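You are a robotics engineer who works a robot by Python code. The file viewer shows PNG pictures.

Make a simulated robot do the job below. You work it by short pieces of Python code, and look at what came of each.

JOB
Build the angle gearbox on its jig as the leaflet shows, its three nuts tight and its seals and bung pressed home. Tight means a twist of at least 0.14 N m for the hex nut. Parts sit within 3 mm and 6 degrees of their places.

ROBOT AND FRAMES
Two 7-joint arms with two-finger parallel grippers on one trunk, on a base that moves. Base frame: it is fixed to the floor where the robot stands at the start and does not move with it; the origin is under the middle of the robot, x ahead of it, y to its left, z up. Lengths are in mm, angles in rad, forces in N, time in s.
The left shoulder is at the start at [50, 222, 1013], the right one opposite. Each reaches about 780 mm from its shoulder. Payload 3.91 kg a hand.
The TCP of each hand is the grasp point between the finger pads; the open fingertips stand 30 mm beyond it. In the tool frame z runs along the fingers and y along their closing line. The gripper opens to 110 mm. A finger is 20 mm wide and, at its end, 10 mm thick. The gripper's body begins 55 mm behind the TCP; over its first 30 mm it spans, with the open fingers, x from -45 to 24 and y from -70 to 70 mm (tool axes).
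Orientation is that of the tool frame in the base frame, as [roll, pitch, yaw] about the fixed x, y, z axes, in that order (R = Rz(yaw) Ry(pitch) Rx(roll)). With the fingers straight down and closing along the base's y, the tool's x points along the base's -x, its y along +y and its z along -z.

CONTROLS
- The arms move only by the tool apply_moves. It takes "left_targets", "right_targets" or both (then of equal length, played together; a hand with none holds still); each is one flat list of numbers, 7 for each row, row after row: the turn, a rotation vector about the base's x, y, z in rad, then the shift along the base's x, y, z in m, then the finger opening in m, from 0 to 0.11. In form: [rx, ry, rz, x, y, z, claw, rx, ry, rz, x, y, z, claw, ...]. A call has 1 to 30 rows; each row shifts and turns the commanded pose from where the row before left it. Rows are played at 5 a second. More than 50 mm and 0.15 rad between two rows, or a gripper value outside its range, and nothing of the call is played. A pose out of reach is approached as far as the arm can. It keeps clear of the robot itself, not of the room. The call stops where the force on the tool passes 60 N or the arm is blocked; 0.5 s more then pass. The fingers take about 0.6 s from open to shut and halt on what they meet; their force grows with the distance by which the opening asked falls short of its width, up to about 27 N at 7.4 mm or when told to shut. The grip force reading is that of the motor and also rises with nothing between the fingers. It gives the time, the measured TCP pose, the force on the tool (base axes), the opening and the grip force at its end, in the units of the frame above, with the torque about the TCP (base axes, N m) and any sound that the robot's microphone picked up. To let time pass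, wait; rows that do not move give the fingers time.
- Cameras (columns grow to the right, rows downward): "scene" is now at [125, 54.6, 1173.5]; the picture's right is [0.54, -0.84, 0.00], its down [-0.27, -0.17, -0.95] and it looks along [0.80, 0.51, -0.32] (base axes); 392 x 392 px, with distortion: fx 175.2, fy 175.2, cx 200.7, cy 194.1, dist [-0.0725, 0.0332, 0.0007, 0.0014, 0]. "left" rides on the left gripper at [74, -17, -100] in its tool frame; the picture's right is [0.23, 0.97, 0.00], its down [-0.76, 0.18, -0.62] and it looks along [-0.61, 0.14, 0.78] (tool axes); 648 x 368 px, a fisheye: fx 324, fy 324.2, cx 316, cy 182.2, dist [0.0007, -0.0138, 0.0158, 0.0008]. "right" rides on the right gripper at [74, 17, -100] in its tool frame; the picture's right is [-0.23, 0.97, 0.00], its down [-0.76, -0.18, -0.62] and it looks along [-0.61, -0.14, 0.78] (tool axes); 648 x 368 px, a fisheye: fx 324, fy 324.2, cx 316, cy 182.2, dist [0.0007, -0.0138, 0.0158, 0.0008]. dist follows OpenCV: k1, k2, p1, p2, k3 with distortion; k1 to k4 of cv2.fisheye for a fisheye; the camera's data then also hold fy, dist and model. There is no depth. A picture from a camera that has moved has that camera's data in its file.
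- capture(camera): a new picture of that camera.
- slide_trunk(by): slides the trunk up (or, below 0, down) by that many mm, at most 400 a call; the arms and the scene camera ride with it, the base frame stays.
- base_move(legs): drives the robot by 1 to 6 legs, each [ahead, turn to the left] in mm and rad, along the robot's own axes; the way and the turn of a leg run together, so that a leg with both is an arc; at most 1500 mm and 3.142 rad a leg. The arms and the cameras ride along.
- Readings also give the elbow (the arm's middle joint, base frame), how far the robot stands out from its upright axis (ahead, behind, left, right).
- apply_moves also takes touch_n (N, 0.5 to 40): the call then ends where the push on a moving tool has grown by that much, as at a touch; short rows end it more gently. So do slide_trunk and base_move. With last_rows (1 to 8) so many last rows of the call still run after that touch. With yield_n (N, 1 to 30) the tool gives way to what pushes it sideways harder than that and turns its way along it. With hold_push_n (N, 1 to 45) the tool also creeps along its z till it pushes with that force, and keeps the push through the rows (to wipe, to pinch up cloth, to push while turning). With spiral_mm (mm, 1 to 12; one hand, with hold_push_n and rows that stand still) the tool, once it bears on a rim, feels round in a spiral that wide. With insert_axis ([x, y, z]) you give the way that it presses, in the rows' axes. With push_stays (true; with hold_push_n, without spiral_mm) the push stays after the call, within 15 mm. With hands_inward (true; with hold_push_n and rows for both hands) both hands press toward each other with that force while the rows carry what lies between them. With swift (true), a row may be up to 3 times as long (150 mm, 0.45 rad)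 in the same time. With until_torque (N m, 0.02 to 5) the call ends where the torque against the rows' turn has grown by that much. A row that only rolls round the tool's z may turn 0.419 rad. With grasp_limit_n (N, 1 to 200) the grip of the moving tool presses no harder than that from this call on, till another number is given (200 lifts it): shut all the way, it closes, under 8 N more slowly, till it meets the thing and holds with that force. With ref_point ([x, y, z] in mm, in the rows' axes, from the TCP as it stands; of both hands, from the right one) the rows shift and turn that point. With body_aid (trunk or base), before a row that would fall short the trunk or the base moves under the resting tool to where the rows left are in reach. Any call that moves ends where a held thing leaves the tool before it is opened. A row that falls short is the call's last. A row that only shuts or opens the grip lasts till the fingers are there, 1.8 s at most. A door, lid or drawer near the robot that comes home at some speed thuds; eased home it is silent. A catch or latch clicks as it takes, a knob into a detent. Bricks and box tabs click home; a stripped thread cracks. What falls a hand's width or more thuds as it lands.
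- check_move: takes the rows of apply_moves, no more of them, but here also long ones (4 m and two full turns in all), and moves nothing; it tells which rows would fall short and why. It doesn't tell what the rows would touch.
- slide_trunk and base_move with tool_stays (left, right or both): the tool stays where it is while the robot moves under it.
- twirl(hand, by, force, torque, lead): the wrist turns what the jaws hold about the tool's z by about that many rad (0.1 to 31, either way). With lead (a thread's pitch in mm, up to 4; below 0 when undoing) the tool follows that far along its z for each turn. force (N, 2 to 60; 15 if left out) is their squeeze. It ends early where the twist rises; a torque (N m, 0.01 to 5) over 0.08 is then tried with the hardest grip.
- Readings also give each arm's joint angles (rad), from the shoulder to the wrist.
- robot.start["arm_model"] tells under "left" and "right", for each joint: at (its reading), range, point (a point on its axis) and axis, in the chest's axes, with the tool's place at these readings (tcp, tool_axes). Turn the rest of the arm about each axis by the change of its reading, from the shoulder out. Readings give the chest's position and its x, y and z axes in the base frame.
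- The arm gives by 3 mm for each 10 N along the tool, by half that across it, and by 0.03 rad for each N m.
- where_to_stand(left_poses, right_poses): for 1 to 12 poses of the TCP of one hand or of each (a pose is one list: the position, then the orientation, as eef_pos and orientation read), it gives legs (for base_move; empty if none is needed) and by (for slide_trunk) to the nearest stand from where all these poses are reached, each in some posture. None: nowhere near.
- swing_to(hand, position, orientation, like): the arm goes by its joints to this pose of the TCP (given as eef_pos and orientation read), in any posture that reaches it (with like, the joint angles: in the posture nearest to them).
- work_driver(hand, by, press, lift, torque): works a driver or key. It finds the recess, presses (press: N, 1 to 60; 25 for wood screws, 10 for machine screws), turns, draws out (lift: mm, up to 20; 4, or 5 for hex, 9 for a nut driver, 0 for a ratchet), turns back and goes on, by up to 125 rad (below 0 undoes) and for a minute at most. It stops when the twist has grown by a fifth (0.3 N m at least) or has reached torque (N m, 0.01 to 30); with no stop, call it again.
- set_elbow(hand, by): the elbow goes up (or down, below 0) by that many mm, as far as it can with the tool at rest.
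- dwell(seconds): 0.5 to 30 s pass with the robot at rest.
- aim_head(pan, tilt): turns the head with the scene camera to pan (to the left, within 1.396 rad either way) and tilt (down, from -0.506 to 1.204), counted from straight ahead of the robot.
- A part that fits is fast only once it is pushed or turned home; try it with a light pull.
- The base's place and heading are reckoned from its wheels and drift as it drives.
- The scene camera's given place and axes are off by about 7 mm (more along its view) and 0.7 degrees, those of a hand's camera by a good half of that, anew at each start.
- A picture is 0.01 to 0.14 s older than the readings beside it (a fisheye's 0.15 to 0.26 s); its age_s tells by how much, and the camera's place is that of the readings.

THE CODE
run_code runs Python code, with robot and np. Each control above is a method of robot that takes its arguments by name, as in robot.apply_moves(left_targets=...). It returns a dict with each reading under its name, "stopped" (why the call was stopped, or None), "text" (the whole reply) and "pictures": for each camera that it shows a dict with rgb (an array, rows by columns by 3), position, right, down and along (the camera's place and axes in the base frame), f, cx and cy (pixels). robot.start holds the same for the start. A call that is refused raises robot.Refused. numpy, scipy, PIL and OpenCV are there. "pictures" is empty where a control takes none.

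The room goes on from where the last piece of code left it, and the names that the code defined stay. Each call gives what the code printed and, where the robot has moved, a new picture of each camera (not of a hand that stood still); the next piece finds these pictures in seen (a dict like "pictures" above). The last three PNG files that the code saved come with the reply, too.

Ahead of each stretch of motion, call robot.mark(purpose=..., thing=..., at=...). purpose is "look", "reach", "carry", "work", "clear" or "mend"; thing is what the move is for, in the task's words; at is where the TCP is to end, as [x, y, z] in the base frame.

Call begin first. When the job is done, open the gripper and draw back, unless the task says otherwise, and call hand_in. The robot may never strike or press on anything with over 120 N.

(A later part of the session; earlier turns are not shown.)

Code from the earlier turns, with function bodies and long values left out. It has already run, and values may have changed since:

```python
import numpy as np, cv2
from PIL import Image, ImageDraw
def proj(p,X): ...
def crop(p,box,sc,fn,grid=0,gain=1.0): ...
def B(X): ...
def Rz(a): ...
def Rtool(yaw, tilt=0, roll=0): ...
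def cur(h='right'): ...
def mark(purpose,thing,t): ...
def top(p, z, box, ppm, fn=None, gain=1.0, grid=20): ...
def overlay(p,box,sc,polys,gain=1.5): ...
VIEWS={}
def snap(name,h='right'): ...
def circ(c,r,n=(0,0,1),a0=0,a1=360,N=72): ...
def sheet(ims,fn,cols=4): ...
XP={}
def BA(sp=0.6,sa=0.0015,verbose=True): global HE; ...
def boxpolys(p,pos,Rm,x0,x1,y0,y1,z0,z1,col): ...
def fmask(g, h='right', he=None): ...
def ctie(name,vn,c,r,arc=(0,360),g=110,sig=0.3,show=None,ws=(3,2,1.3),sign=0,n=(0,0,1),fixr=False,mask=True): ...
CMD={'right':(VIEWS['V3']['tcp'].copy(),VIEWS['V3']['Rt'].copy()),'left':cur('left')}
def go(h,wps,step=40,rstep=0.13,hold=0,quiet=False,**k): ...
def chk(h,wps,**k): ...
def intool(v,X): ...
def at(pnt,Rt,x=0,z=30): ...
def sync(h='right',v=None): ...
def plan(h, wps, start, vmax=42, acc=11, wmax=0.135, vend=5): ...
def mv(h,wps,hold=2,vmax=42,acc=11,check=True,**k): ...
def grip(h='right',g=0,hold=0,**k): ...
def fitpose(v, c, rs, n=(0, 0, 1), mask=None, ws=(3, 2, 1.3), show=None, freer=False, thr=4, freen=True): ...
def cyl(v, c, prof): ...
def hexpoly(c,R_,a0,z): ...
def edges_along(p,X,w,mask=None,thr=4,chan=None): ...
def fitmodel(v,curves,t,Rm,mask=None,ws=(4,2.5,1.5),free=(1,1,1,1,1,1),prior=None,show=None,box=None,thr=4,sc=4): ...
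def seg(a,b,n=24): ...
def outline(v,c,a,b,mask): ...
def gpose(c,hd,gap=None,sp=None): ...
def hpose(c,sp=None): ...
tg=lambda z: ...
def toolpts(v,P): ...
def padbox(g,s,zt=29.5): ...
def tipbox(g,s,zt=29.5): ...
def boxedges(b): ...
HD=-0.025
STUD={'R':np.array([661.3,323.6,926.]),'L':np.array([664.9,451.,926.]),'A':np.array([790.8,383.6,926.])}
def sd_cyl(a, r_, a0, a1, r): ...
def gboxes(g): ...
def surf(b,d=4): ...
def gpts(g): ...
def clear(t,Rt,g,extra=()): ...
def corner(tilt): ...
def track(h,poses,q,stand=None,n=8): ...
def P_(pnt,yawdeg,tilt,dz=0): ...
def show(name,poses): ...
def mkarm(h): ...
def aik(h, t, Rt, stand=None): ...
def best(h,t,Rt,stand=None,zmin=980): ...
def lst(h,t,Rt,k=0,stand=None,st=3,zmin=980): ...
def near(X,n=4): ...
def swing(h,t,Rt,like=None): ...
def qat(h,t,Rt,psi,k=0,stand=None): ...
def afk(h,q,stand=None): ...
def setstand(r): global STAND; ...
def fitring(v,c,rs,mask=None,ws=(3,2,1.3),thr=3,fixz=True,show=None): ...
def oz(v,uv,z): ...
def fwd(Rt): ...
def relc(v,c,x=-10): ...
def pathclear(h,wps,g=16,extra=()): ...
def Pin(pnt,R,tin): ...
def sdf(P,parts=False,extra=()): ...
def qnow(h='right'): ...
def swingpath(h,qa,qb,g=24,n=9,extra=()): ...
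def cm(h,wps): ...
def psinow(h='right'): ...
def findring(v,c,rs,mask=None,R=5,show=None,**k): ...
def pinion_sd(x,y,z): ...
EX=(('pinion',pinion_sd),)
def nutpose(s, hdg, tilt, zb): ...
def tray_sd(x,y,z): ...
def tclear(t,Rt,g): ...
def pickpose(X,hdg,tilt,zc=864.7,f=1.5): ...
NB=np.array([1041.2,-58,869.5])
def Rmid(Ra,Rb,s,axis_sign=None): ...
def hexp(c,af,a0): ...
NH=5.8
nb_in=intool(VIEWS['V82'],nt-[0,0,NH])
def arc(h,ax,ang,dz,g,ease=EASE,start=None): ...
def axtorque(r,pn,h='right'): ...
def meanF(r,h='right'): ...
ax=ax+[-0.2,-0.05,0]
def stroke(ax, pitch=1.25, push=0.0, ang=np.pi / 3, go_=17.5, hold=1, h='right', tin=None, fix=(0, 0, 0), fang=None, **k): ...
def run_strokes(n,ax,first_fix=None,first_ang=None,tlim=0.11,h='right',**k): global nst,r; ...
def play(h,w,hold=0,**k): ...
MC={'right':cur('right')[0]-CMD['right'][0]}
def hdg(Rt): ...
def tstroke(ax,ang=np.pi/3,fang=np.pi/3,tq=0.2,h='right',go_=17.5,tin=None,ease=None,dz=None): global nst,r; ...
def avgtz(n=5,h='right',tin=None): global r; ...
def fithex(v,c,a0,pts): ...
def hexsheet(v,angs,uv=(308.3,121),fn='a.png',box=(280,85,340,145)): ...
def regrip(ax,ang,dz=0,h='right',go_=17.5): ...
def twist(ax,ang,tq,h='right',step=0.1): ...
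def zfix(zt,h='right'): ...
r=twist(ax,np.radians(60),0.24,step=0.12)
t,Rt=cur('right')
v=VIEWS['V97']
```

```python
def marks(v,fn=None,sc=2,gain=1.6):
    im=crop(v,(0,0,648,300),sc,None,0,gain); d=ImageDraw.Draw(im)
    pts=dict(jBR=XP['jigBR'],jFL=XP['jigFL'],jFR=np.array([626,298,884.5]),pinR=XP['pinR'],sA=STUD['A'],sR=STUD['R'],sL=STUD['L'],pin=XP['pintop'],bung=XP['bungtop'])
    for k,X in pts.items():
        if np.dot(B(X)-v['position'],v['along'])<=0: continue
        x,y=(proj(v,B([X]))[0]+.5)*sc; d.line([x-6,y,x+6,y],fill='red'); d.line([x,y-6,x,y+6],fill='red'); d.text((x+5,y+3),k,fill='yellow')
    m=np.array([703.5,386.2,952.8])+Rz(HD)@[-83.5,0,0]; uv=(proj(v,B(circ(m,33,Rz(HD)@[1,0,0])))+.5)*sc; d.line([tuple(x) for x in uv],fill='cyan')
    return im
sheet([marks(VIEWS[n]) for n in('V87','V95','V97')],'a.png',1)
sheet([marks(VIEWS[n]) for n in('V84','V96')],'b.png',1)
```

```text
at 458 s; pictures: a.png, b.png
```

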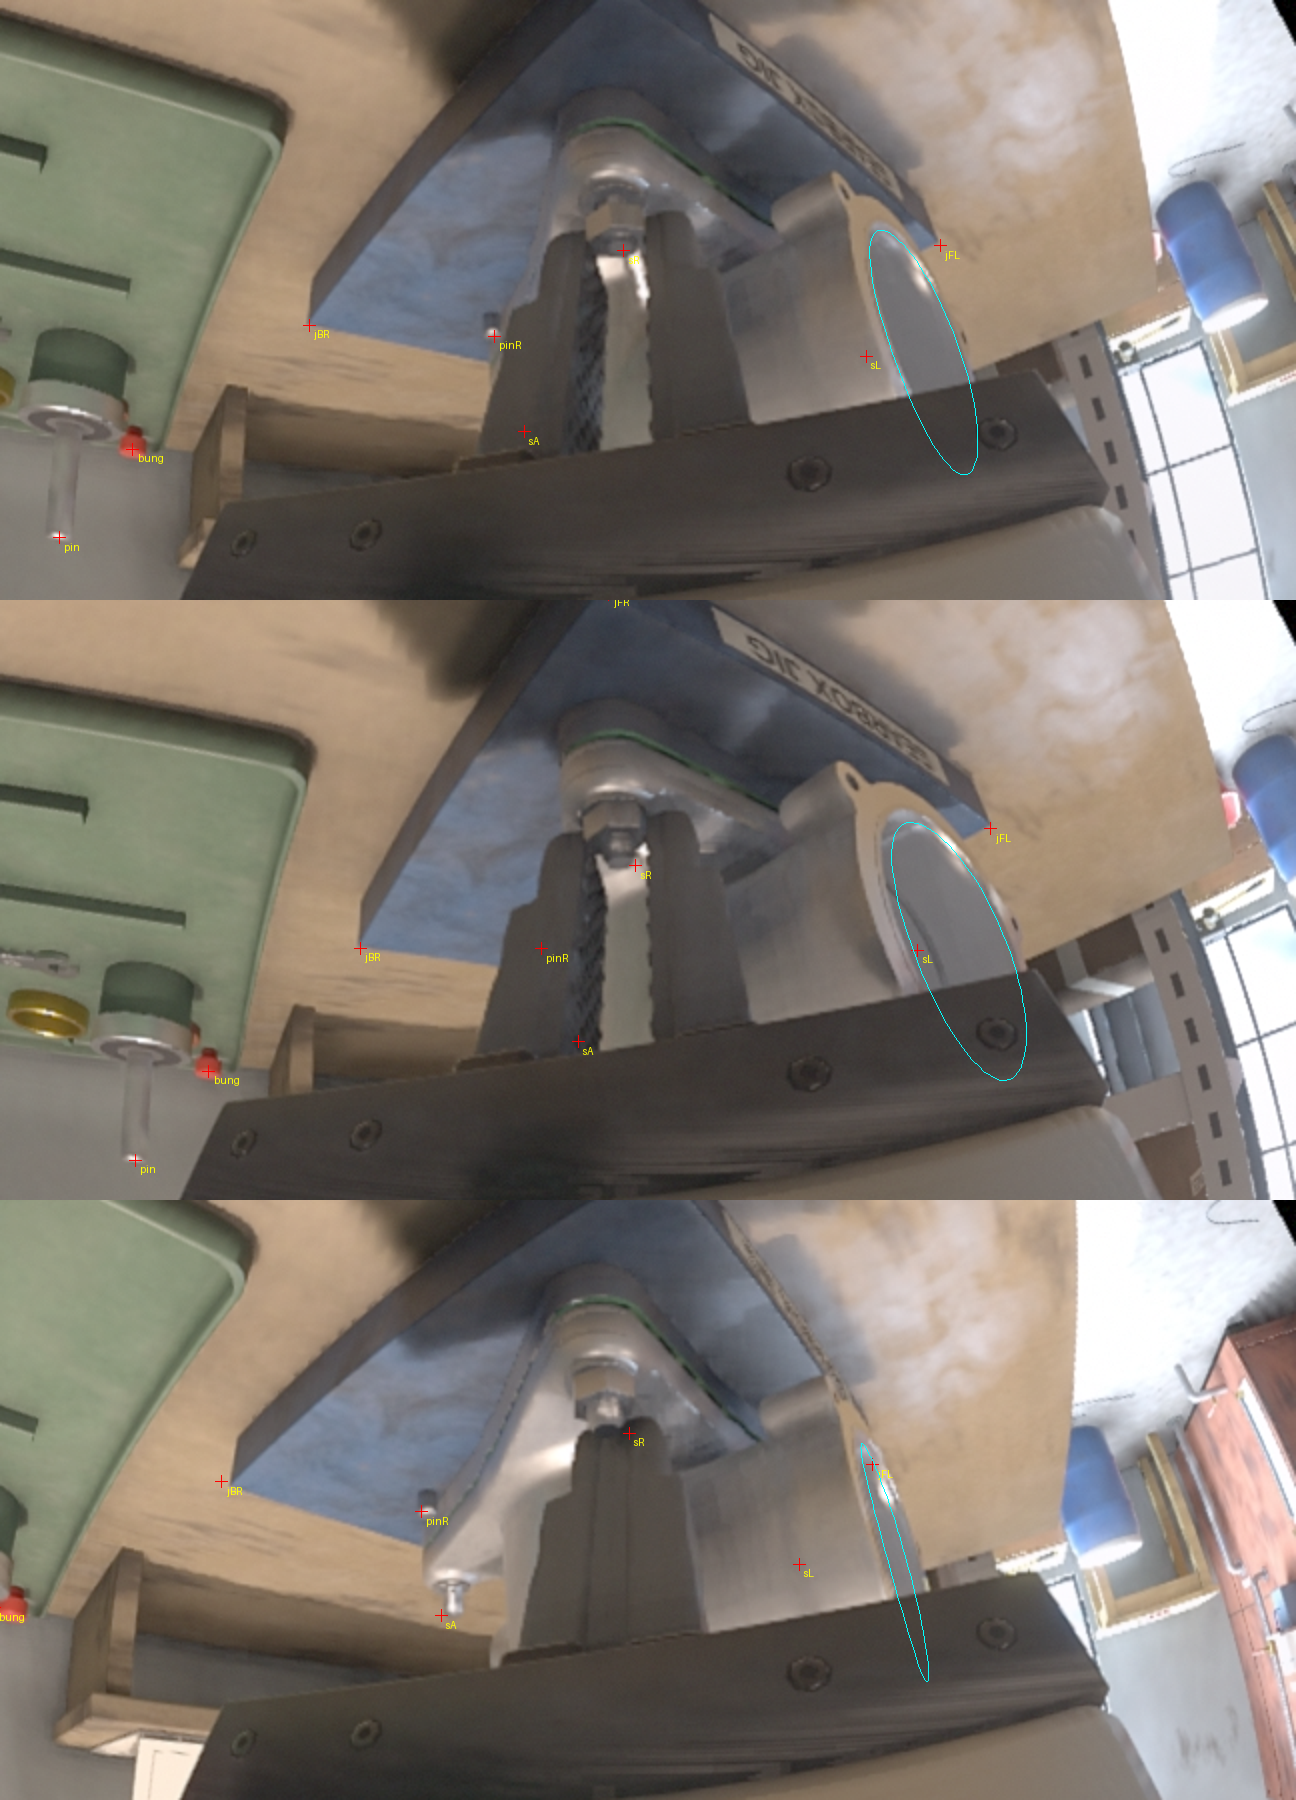

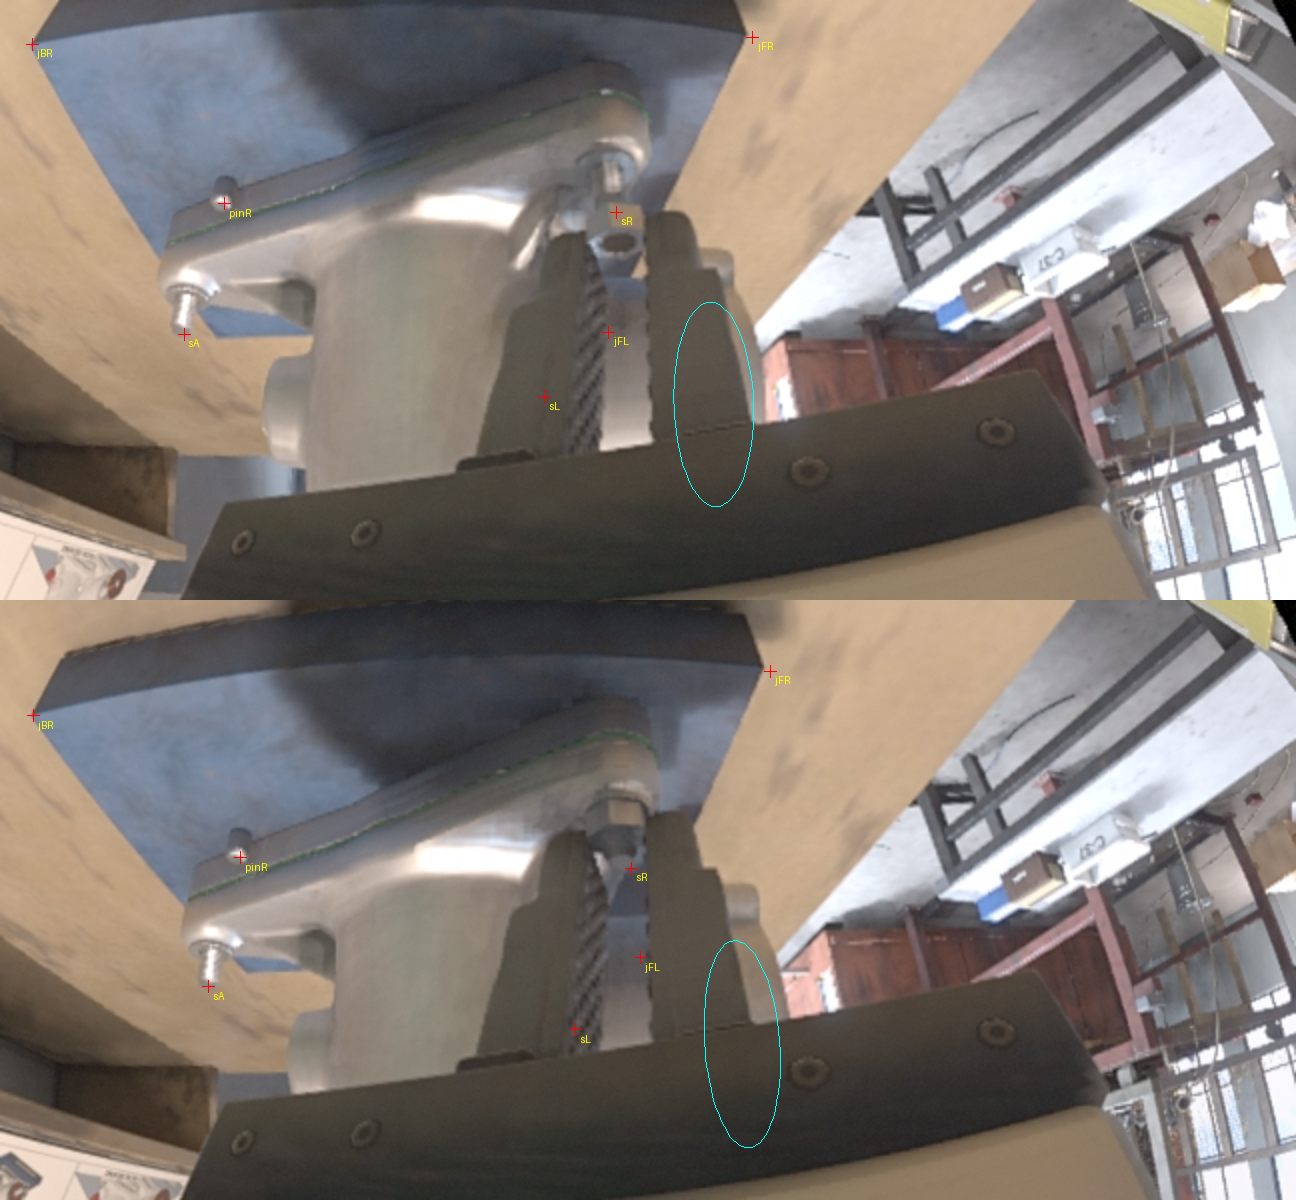

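```python
mark('mend','nut',VIEWS['V94']['tcp'])
CMD['right']=cur('right'); MC['right']=np.zeros(3)
r=play('right',[(CMD['right'][0],CMD['right'][1],17.5)],hold=2)
t,Rt=cur('right'); print(t,hdg(Rt),np.arccos(-Rt[2,2]),Rt[:,1].round(3),meanF(r),qnow())
v=snap('V98'); print(v['tcp']+v['Rt']@nb_in)
marks(v).save('a.png'); overlay(v,(260,50,350,140),10,cyl(v,np.array([663.5,321.7,0]),[(3.6,920,926),(8,912.5,914.1)]),1.8).save('b.png')
```

```text
[663.698 318.869 950.7  ] 68.18515362750718 0.5680165260056226 [-0.931  0.366 -0.004] [0.188 0.206 0.35 ] [ 0.953  1.417 -1.194  2.334  0.962 -1.023  0.756]
[666.176 326.645 919.766]
at 459 s; pictures: scene, right, a.png, b.png
```

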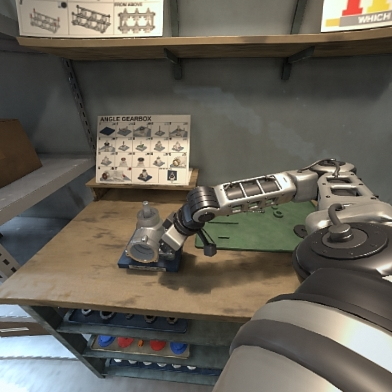

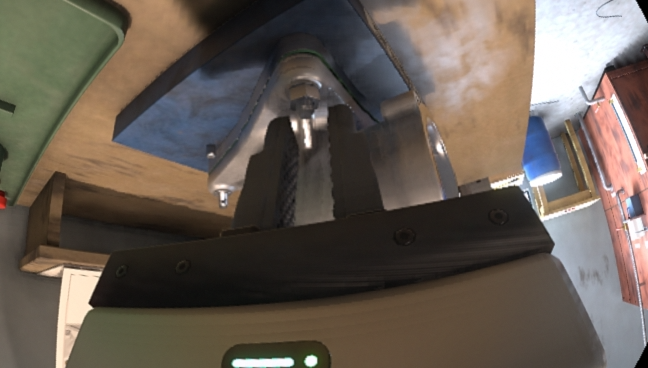

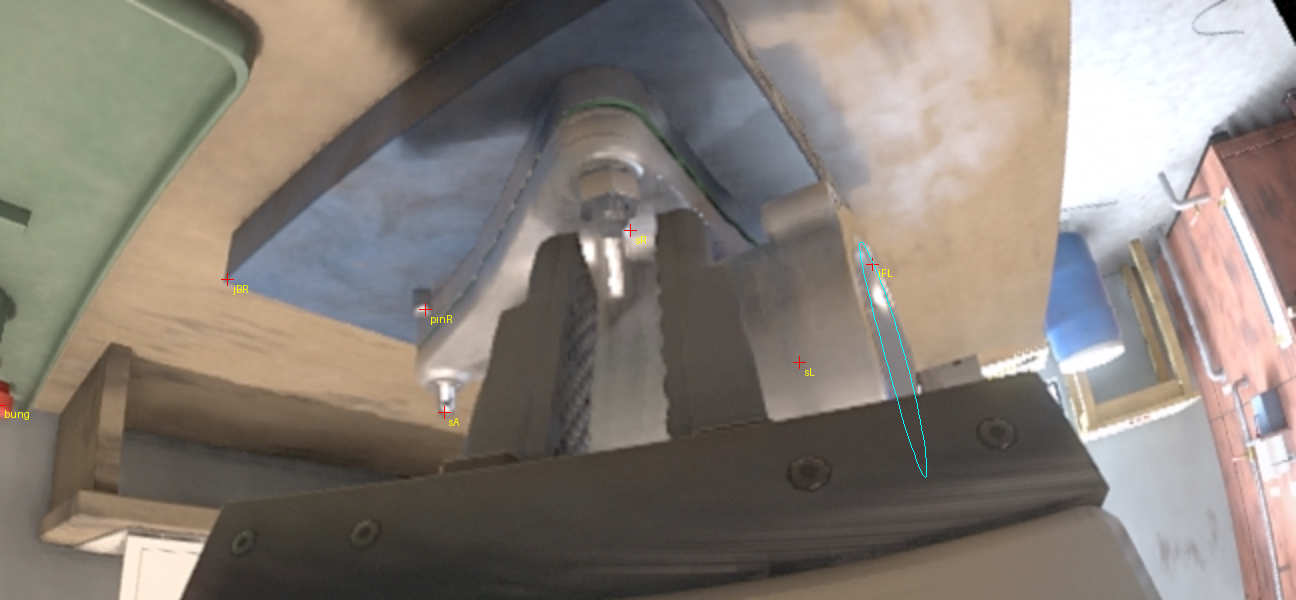

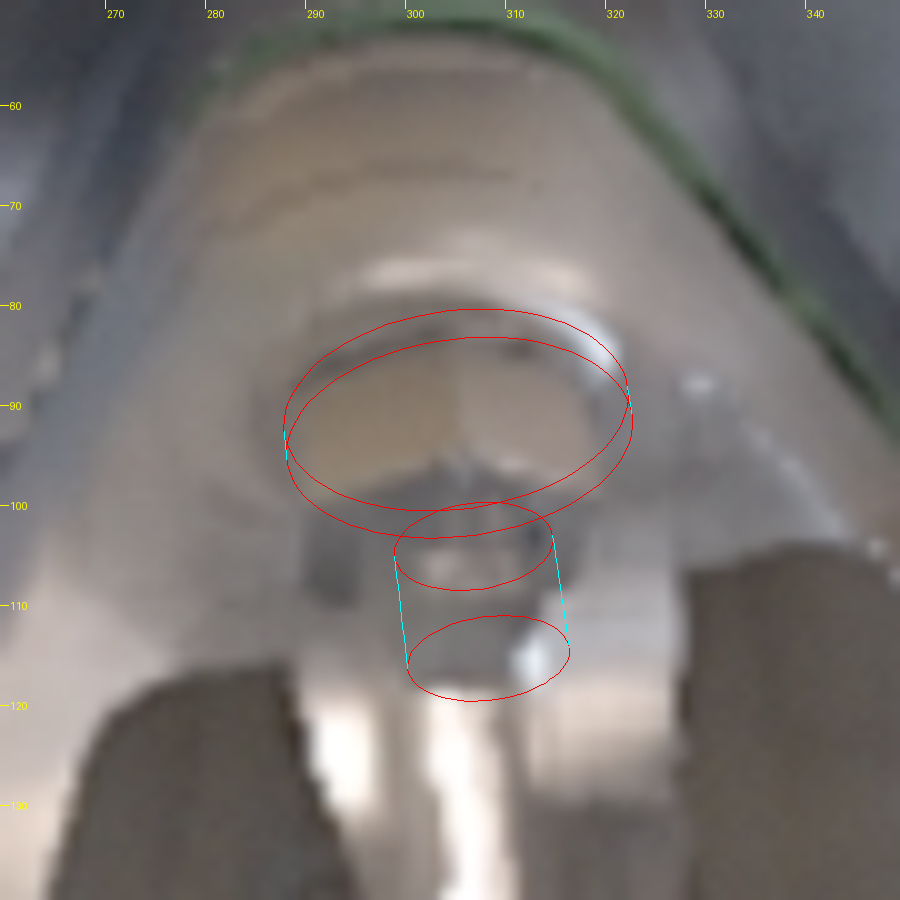

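```python
print([ (n,round(np.arccos(-VIEWS[n]['Rt'][2,2]),3)) for n in('V88','V89','V91','V92','V93')])
v=VIEWS['V98']; st=oz(v,(303.6,92.6),914.1); print(st)
STUD['R']=np.array([664.1,321.2,926.])
def nutpose(s,hd_,tilt,zc,f=1.8):
    Rt=Rtool(np.radians(hd_+(180 if tilt<0 else 0)),tilt); return at(np.r_[STUD[s][:2],zc]-f*fwd(Rt),Rt,*corner(tilt)),Rt
MC['right']=v['tcp']-CMD['right'][0]; print(MC)
w=[]
for hd_,zc in[(74,918.5),(81,917.5),(88,916.5),(95,915.8),(102,915.3),(108,915)]:
    t,Rt=nutpose('R',hd_,0.533,zc); w.append((t-MC['right'],Rt,18))
w[0]=(0.5*(w[0][0]+CMD['right'][0]),w[0][1],18)
r=play('right',w,hold=2)
v=snap('V99'); print(v['tcp']+v['Rt']@[10,0,29.5],meanF(r))
def nutview(v,fn=None,af=None,s='R',ztop=919.9,box=(275,80,345,150)):
    c=v['tcp']+v['Rt']@[10*np.sign(-v['Rt'][2,0]),0,29.5]; c=c+1.8*fwd(v['Rt']); a=hdg(v['Rt']) if af is None else af
    return overlay(v,box,9,[(proj(v,B(hexp(np.r_[c[:2],ztop],13,a))),'yellow'),(proj(v,B(circ(np.r_[c[:2],ztop-5.8],8))),'red')],1.9)
nutview(v).save('a.png')
```

```text
[('V88', np.float64(0.537)), ('V89', np.float64(0.536)), ('V91', np.float64(0.534)), ('V92', np.float64(0.534)), ('V93', np.float64(0.54))]
[663.644 320.373 914.1  ]
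{'right': array([ 0.228, -1.379,  1.472])}
[665.349 321.506 913.747] [ 0.255 -0.282  0.51 ]
at 461 s; pictures: scene, right, a.png
```

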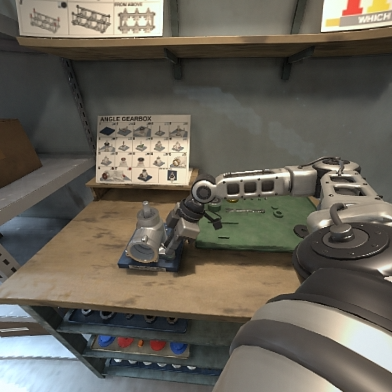

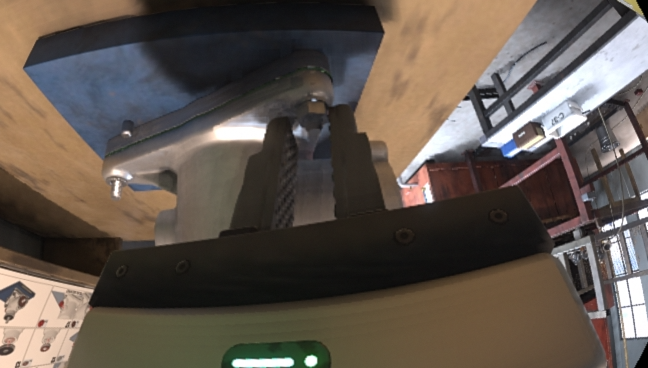

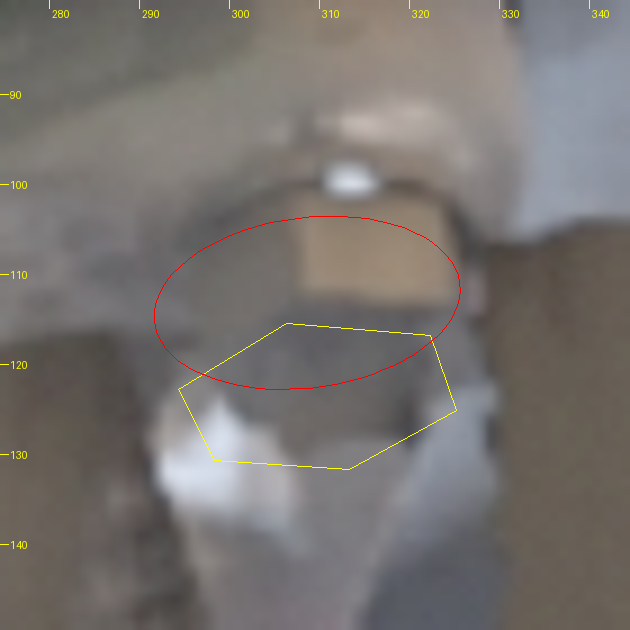

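```python
p0,R0=CMD['right']; p1=p0-2.3*fwd(R0)+0.8*R0[:,1]+[0,0,1.2]
r=play('right',[(p1,R0,18),(p1,R0,18),(p1,R0,12.0),(p1+[0,0,-1.2],R0,12.0),(p1+[0,0,-2.2],R0,12.0)],hold=2)
v=snap('V100'); print(v['tcp']+v['Rt']@[10,0,29.5],meanF(r),r['right_finger_gap'],r['right_grip_force'])
nutview(v).save('a.png')
```

```text
[664.456 317.541 913.507] [ 0.228 -1.452  2.41 ] 12.9 3.0
at 462 s; pictures: scene, right, a.png
```

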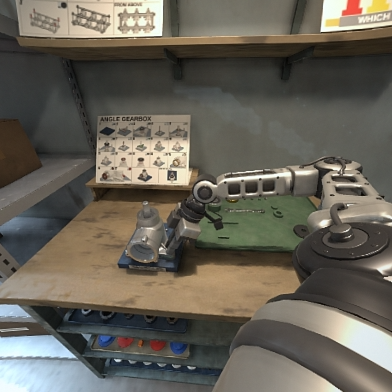

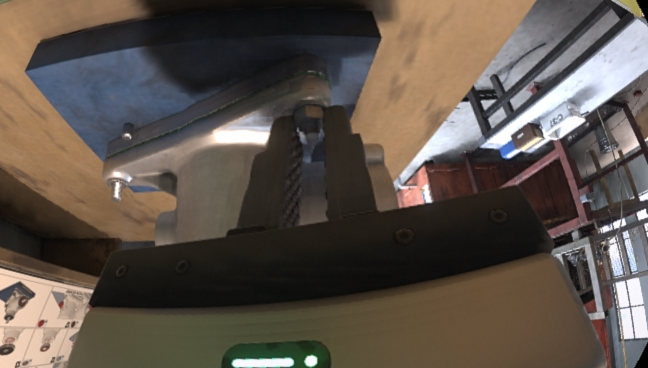

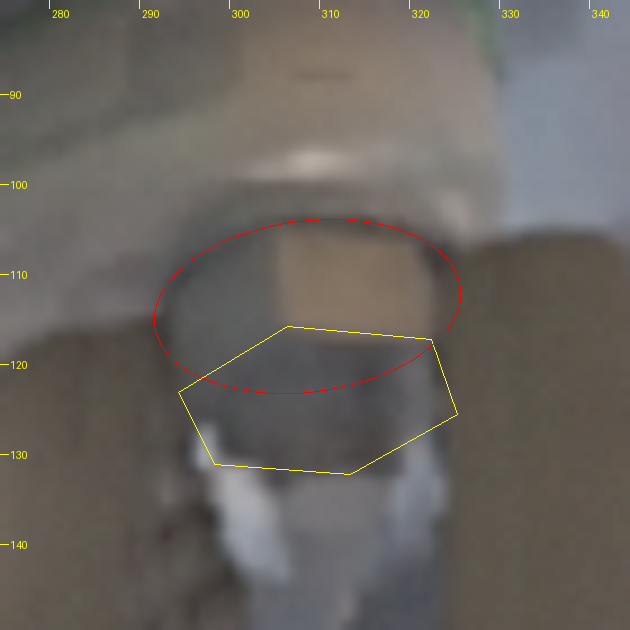

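```python
mark('work','nut',CMD['right'][0])
p0,R0=CMD['right']; ax=p0+R0@[10,0,29.5]+2.1*fwd(R0); nb_in=R0.T@(ax-p0)
r=play('right',[(p0,R0,0)]); b0=avgtz(2)
r=twist(ax,np.radians(40),0.22,step=0.07)
r=play('right',[(CMD['right'][0],CMD['right'][1],0)],hold=1); t,Rt=cur('right'); print(axtorque(r,t+Rt@nb_in),hdg(Rt),np.arccos(-Rt[2,2]))
v=snap('V101'); print(v['tcp']+v['Rt']@[10,0,29.5])
sheet([nutview(v),nutview(v,af=hdg(v['Rt'])+12)],'a.png',2)
```

```text
tz [ 0.03 -0.01] mean 0.008 F [-0.5 -3.1  2. ] gap 12.2 t 463.5
[466.8] hdg 67.6 z 944.8 F [-1.9 -0.2  2.4] tz 0.006 gap 13.7 None 
(array([-1.704, -0.516,  2.5  ]), np.float64(0.018324760734665126)) 67.57614851431401 0.5330002976826737
[661.849 319.396 914.067]
at 467 s; pictures: scene, right, a.png
```

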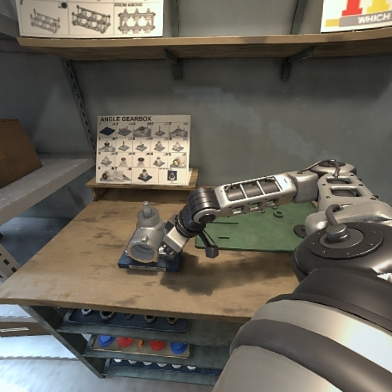

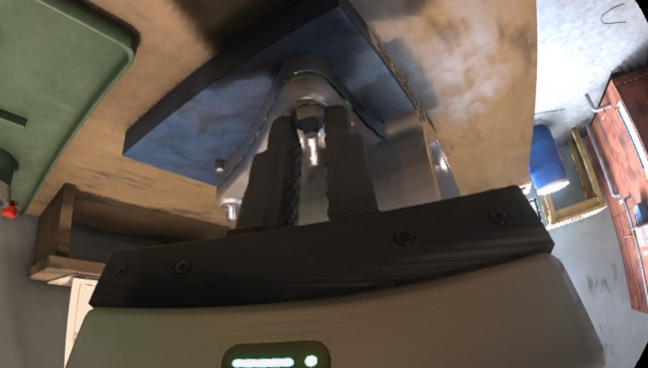

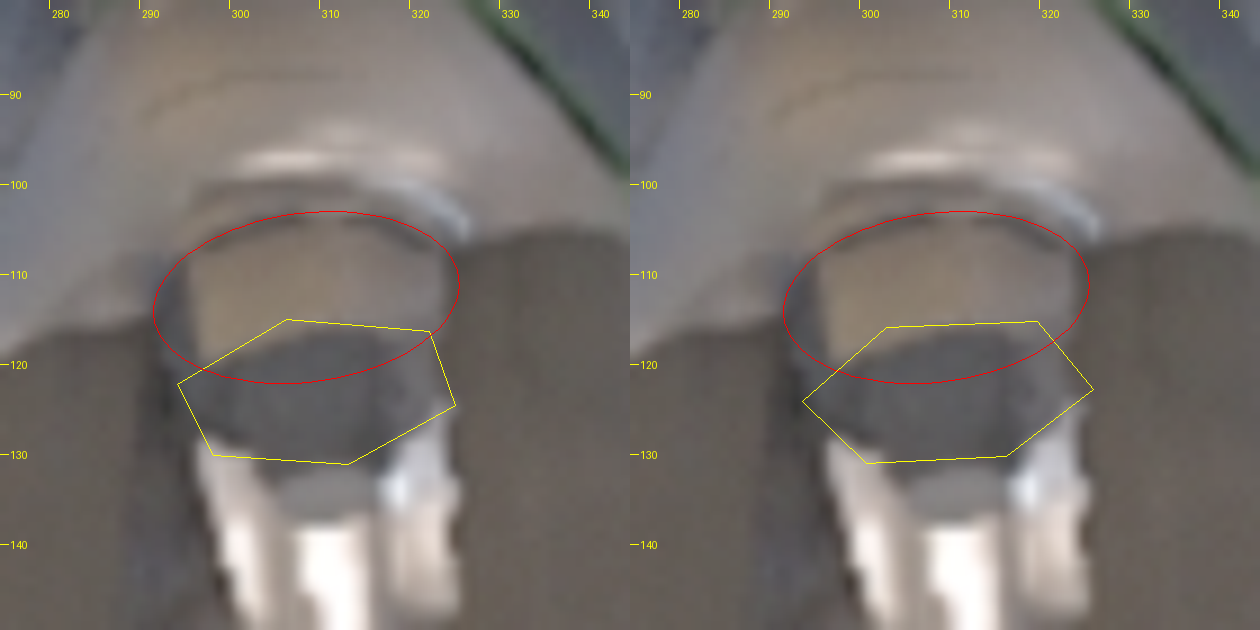

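```python
def seat(ax,ang,h='right',lift=1.8):
    s=CMD[h]; eb=np.linspace(0,1,int(abs(ang)/0.14)+2)[1:]
    b=[(ax+Rz(ang*e)@(s[0]-ax)+[0,0,lift*min(1,3*e)],Rz(ang*e)@s[1],18) for e in eb]; p1,R1,_=b[-1]
    return play(h,[(s[0],s[1],18)]+b+[b[-1],(p1,R1,12.0),(p1+[0,0,-lift],R1,12.0),(p1+[0,0,-lift],R1,0)])
r=seat(ax,np.radians(39)); b0=avgtz(3); v=snap('V102'); print(hdg(v['Rt']))
r=twist(ax,np.radians(24),0.16,step=0.07); avgtz(2)
v=snap('V103'); print(hdg(v['Rt']))
sheet([nutview(VIEWS['V102']),nutview(v,af=106)],'a.png',2)
```

```text
tz [0.07 0.08 0.1 ] mean 0.082 F [ 0.2 -1.4  3.5] gap 12.3 t 471.7
106.55603682147594
[474.5] hdg 82.9 z 944.2 F [-2.5 -0.7  2.8] tz 0.110 gap 14.0 None 
  tz [0.1  0.08] mean 0.090 F [-1.9 -0.8  2.4] gap 14.0 t 475.0
82.60960147995627
at 475 s; pictures: scene, right, a.png
```

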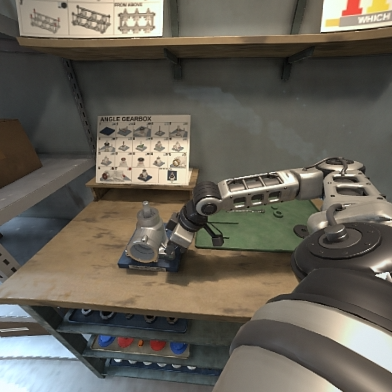

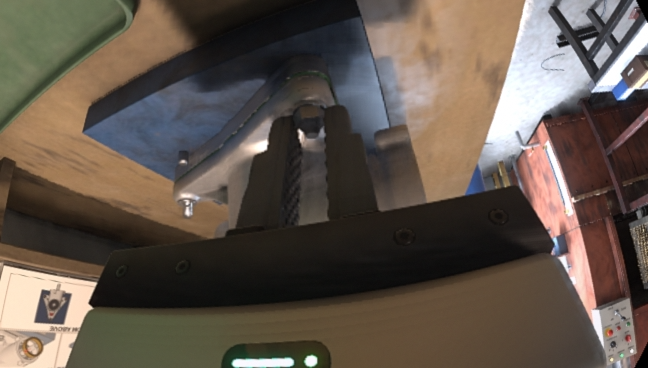

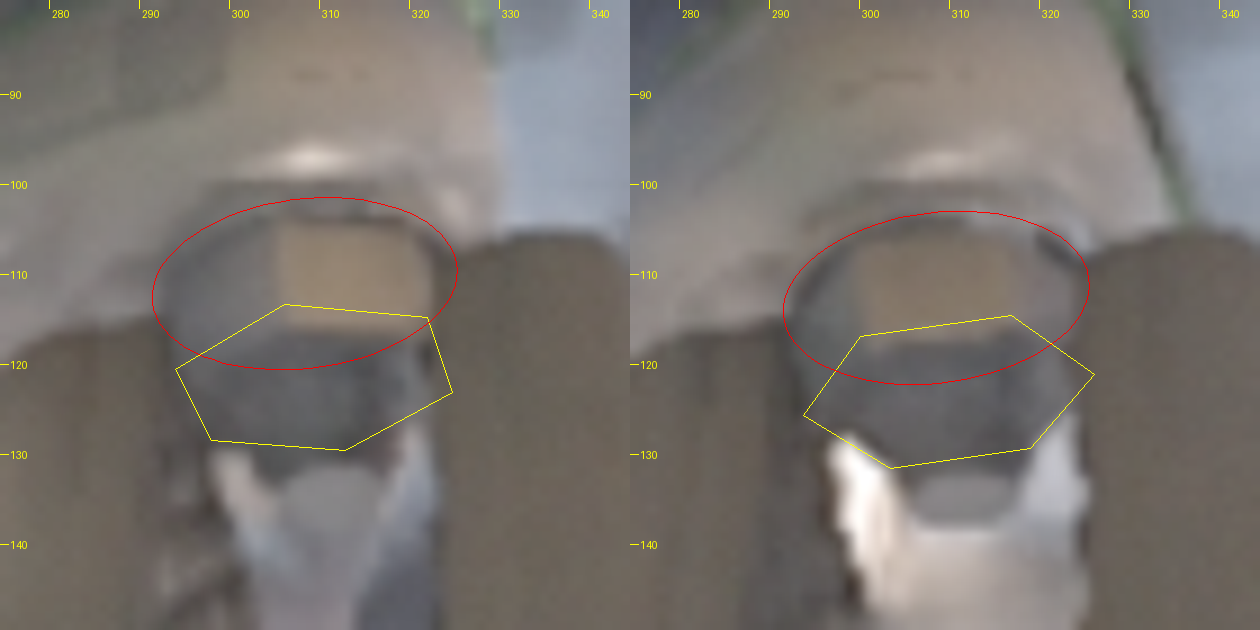

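```python
r=seat(ax,np.radians(26)); b0=avgtz(2); print(hdg(cur('right')[1]))
for k in range(4):
    r=play('right',arc('right',ax,-np.radians(4),0,0,np.array([1.0])))
    t,Rt=cur('right'); F,tz=axtorque(r,t+Rt@nb_in); print(r['clock'],round(hdg(Rt),1),F.round(1),'tz %.3f'%tz,'raw',r['right_wrist_torque'],r['right_finger_gap'],r['right_grip_force'])
v=snap('V104'); nutview(v,af=107).save('a.png')
```

```text
tz [-0.03 -0.05] mean -0.037 F [-0.1 -0.5  4. ] gap 12.4 t 478.4
108.48800414697536
478.9 105.0 [1.3 0.9 1.9] tz 0.083 raw [0.08, -0.09, 0.07] 12.0 23.0
479.5 100.7 [-0.5 -0.9  2.2] tz 0.144 raw [0.0, -0.03, 0.15] 12.6 23.9
480.1 96.2 [1.  0.3 2.7] tz 0.138 raw [0.05, -0.01, 0.13] 12.9 24.1
480.8 92.3 [-1.3 -0.3  2.5] tz 0.169 raw [0.04, -0.01, 0.18] 13.0 24.6
at 481 s; pictures: scene, right, a.png
```

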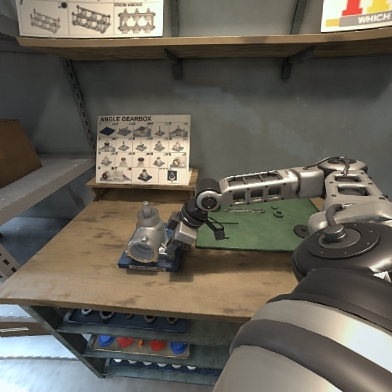

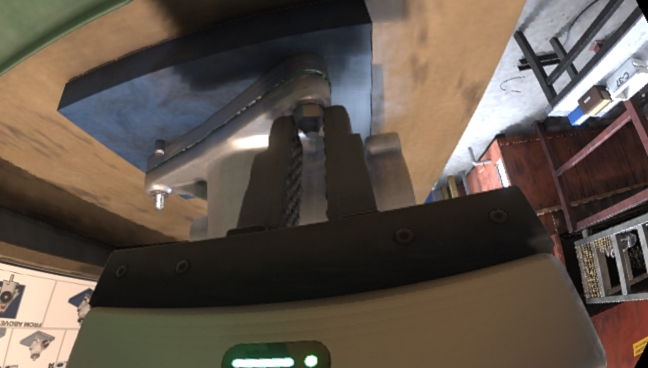

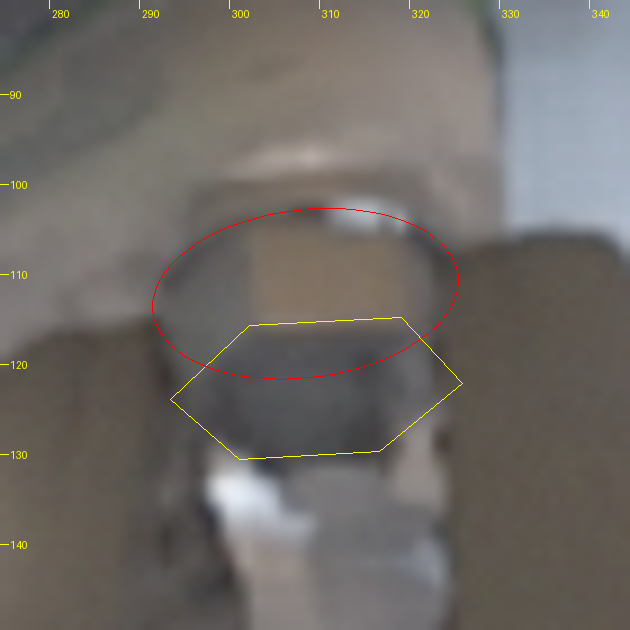

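```python
p0,R0=CMD['right']; f_=fwd(R0)
PN=pickpose(NB,-21,0.46); R1=Rmid(R0,PN[1],0.35); R2=Rmid(R0,PN[1],0.8)
w=[(p0+[0,0,10]-3*f_,None,19),(p0+[0,0,45]-35*f_,None,19),(at([790,170,985],R1,0,30),R1,19),(at([960,10,950],R2,0,30),R2,19),(PN[0]+[0,0,42],PN[1],19),(PN[0]+[0,0,16],PN[1],19,12)]
w2=w+[(PN[0]+[0,0,-1],PN[1],19)]
pathclear('right',w2,19,EX); print(tclear(*PN,19)); res=cm('right',[x[:3] for x in w2]); print(res)
if res=='ok':
    mark('clear','nut',w[1][0]); r=go('right',[(None,None,19)],quiet=True)
    mark('reach','nut',PN[0]); r=mv('right',w,hold=3,check=False)
    v=snap('V105'); c=proj(v,B([NB]))[0].astype(int)
    a=overlay(v,(c[0]-40,c[1]-40,c[0]+40,c[1]+40),8,[(proj(v,B(hexp(NB,13,-21))),'red'),(proj(v,B(hexp(NB-[0,0,5.8],13,-21))),'blue')],1.6)
    b=top(v,869.7,(1026,1056,-73,-43),21,None,1.6,5); sheet([a,b],'a.png',2)
```

```text
clear [(4.4, 'rib', 'f2'), (16.5, 'rib', 'f2'), (57.1, 'port', 'f2'), (85.7, 'bench', 'f2'), (46.7, 'bench', 'f1'), (20.7, 'bench', 'f1'), (3.7, 'bench', 'f1')]
(9.0, 'f1')
ok
[489.9] right pos [1036.4  -57.4  912.4] z [ 0.405 -0.159 -0.9  ] y [ 0.362  0.932 -0.001] F [-0.2  0.4 -0.2] Tq [ 0.02 -0.01  0.  ] gap 19.1 grip 0.0 stop None
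   q [0.855, 1.424, -1.049, 0.73, 1.368, -1.004, 0.663] elbow [ 676.  -63. 1142.] right_mean force: [0.04, 0.21, 0.04] | right joints allow a turn about the tool's z of: [2.269, -3.665]
   meas-cmd [ 0.5 -1.5  0.8] [ 2. 10. -4.]
at 490 s; pictures: scene, right, a.png
```

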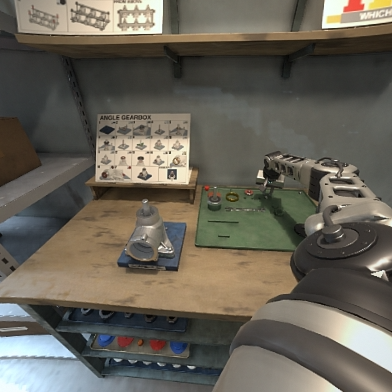

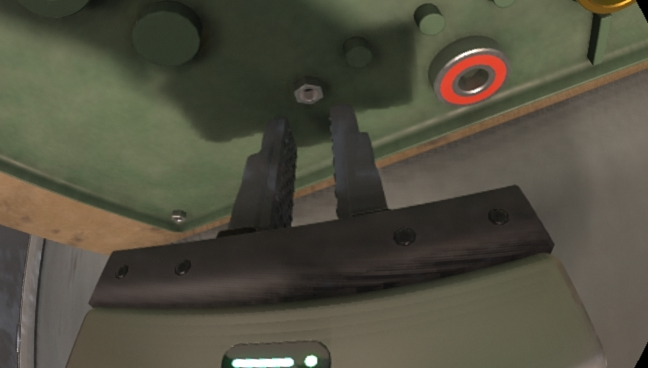

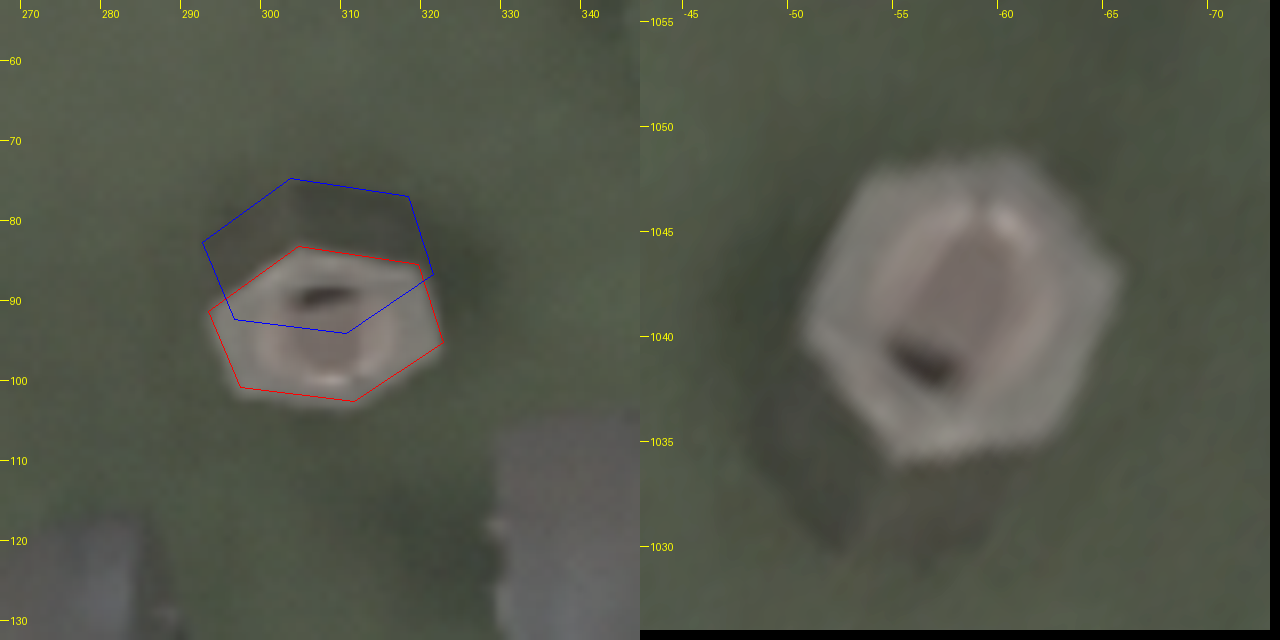

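```python
NB=np.array([1041.3,-58.1,869.7]); v=VIEWS['V105']; p0,R0=CMD['right']; cr=v['tcp']+v['Rt']@[10,0,29.5]
dd=np.r_[NB[:2],864.8]-2.1*fwd(R0)-cr
r=mv('right',[(p0+dd*[1,1,0.6],None,19),(p0+dd,None,19,4)],hold=1,vmax=8,acc=4)
r=go('right',[(None,None,0)],hold=1)
v=snap('V106'); print(v['tcp']+v['Rt']@[10,0,29.5])
overlay(v,(275,80,345,150),9,[(proj(v,B(hexp(NB,13,-21))),'red'),(proj(v,B(hexp(NB-[0,0,5.8],13,-21))),'blue')],1.8).save('a.png')
```

```text
[491.0] right pos [1035.3  -55.7  895.9] z [ 0.405 -0.158 -0.9  ] y [ 0.36   0.933 -0.001] F [ 0.1  0.3 -0.1] Tq [0.03 0.02 0.01] gap 19.1 grip 0.1 stop None
   q [0.852, 1.412, -1.068, 0.719, 1.381, -0.983, 0.667] elbow [ 679.  -58. 1128.] right joints allow a turn about the tool's z of: [2.269, -3.665]
   meas-cmd [-0.4 -0.9  0.8] [ 2. 10. -2.]
[491.8] right pos [1035.2  -55.8  895.9] z [ 0.405 -0.158 -0.9  ] y [ 0.36   0.933 -0.001] F [0.5 0.4 0.3] Tq [ 0.    0.   -0.01] gap 12.4 grip 26.7 stop None
   q [0.85, 1.412, -1.068, 0.719, 1.381, -0.983, 0.667] elbow [ 679.  -58. 1128.] right_mean force: [-0.04, -0.55, 0.01] | right joints allow a turn about the tool's z of: [2.269, -3.665]
   meas-cmd [-0.4 -1.   0.8] [ 2. 10. -2.]
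[1038.779  -56.706  864.414]
at 492 s; pictures: scene, right, a.png
```

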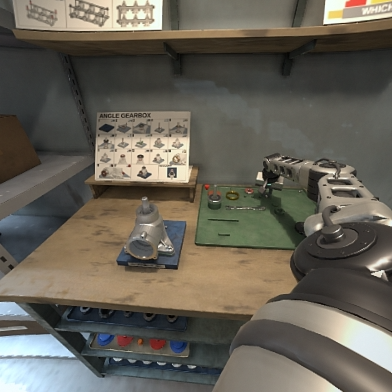

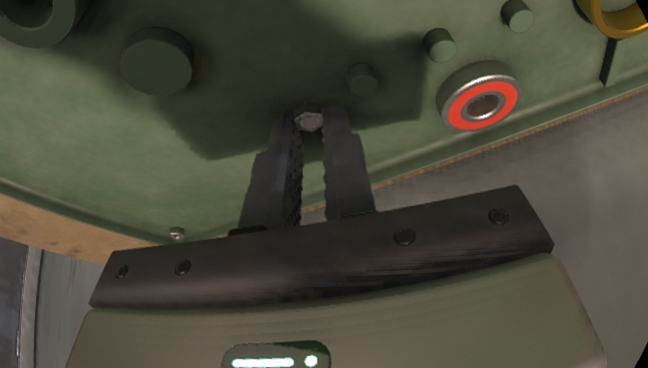

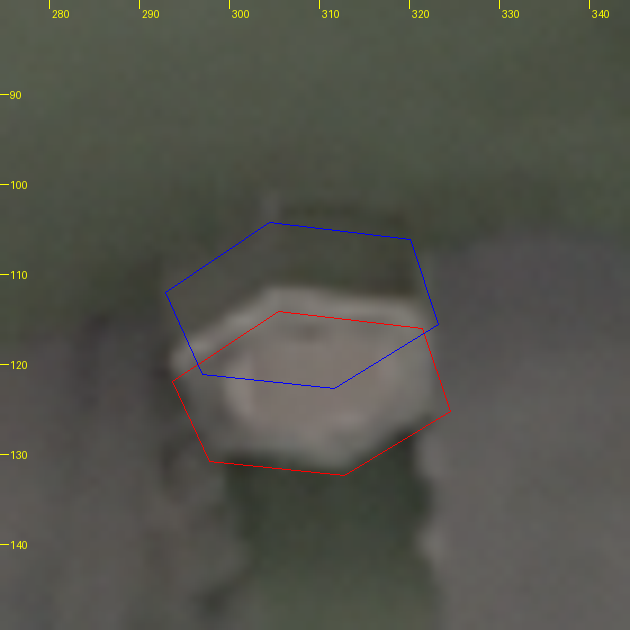

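```python
v=VIEWS['V106']; nt=oz(v,(309,121.2),869.4); nb_in=intool(v,nt-[0,0,NH]); print(nt,nb_in)
p0,R0=CMD['right']; R0m=v['Rt']; SA=np.array([791.3,385,926.]); RA=Rz(np.radians(21+163))@R0m; Ra=Rz(0.9)@R0m; Rb=Rz(2.3)@R0m
w=[(p0+[-1,0,15],None,0,8),(p0+[-15,5,60],None,0),(Pin([900,90,1010],Ra,nb_in),Ra,0),(Pin([830,290,1000],Rb,nb_in),Rb,0),(Pin(SA+[15,-8,40],RA,nb_in),RA,0),(Pin(SA+[2,0,18],RA,nb_in),RA,0,10),(Pin(SA+[0,0,9],RA,nb_in),RA,0,6)]
w2=w+[(Pin(SA+[0,0,-12],RA,nb_in),RA,0),(Pin(SA+[0,0,-12],Rz(-1.05)@RA,nb_in),Rz(-1.05)@RA,0)]
pathclear('right',w2,13,EX); res=cm('right',[x[:3] for x in w2]); print(res)
if res=='ok':
    mark('carry','nut',Pin(SA,RA,nb_in)); r=mv('right',w,hold=3,check=False)
    v=snap('V107'); nb=v['tcp']+v['Rt']@nb_in; print(nb,SA-nb); hd=hdg(v['Rt'])
    overlay(v,(270,55,350,135),11,cyl(v,SA,[(3.6,914,925.4),(3.1,926,926),(8,914.1,914.1)])+[(proj(v,B(hexp(nb+[0,0,NH],13,hd))),'yellow')],1.4).save('a.png')
```

```text
[1040.042  -57.377  869.4  ] [ 9.077 -0.17  30.851]
clear [(5.5, 'bench', 'f1'), (23.3, 'bench', 'f1'), (72.0, 'bench', 'f1'), (67.8, 'pinion', 'f2'), (37.2, 'boss', 'f1'), (22.3, 'boss', 'f1'), (20.3, 'boss', 'f1'), (7.8, 'rib', 'f1'), (2.7, 'rib', 'f1')]
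ok
[499.8] right pos [796.8 382.9 966.5] z [-0.407  0.128 -0.904] y [-0.296 -0.955 -0.001] F [ 0.2 -0.5  0.2] Tq [ 0.    0.01 -0.02] gap 12.4 grip 27.5 stop None
   q [1.251, 0.763, -0.942, 0.937, 1.583, -1.848, -1.758] elbow [ 702.  131. 1095.] right_mean force: [0.13, -0.37, -0.23] | right joints allow a turn about the tool's z of: [4.712, -1.222]
   meas-cmd [ 0.5 -0.3 -0.2] [-3. -9. -3.]
[791.425 384.494 934.55 ] [-0.125  0.506 -8.55 ]
at 500 s; pictures: scene, right, a.png
```

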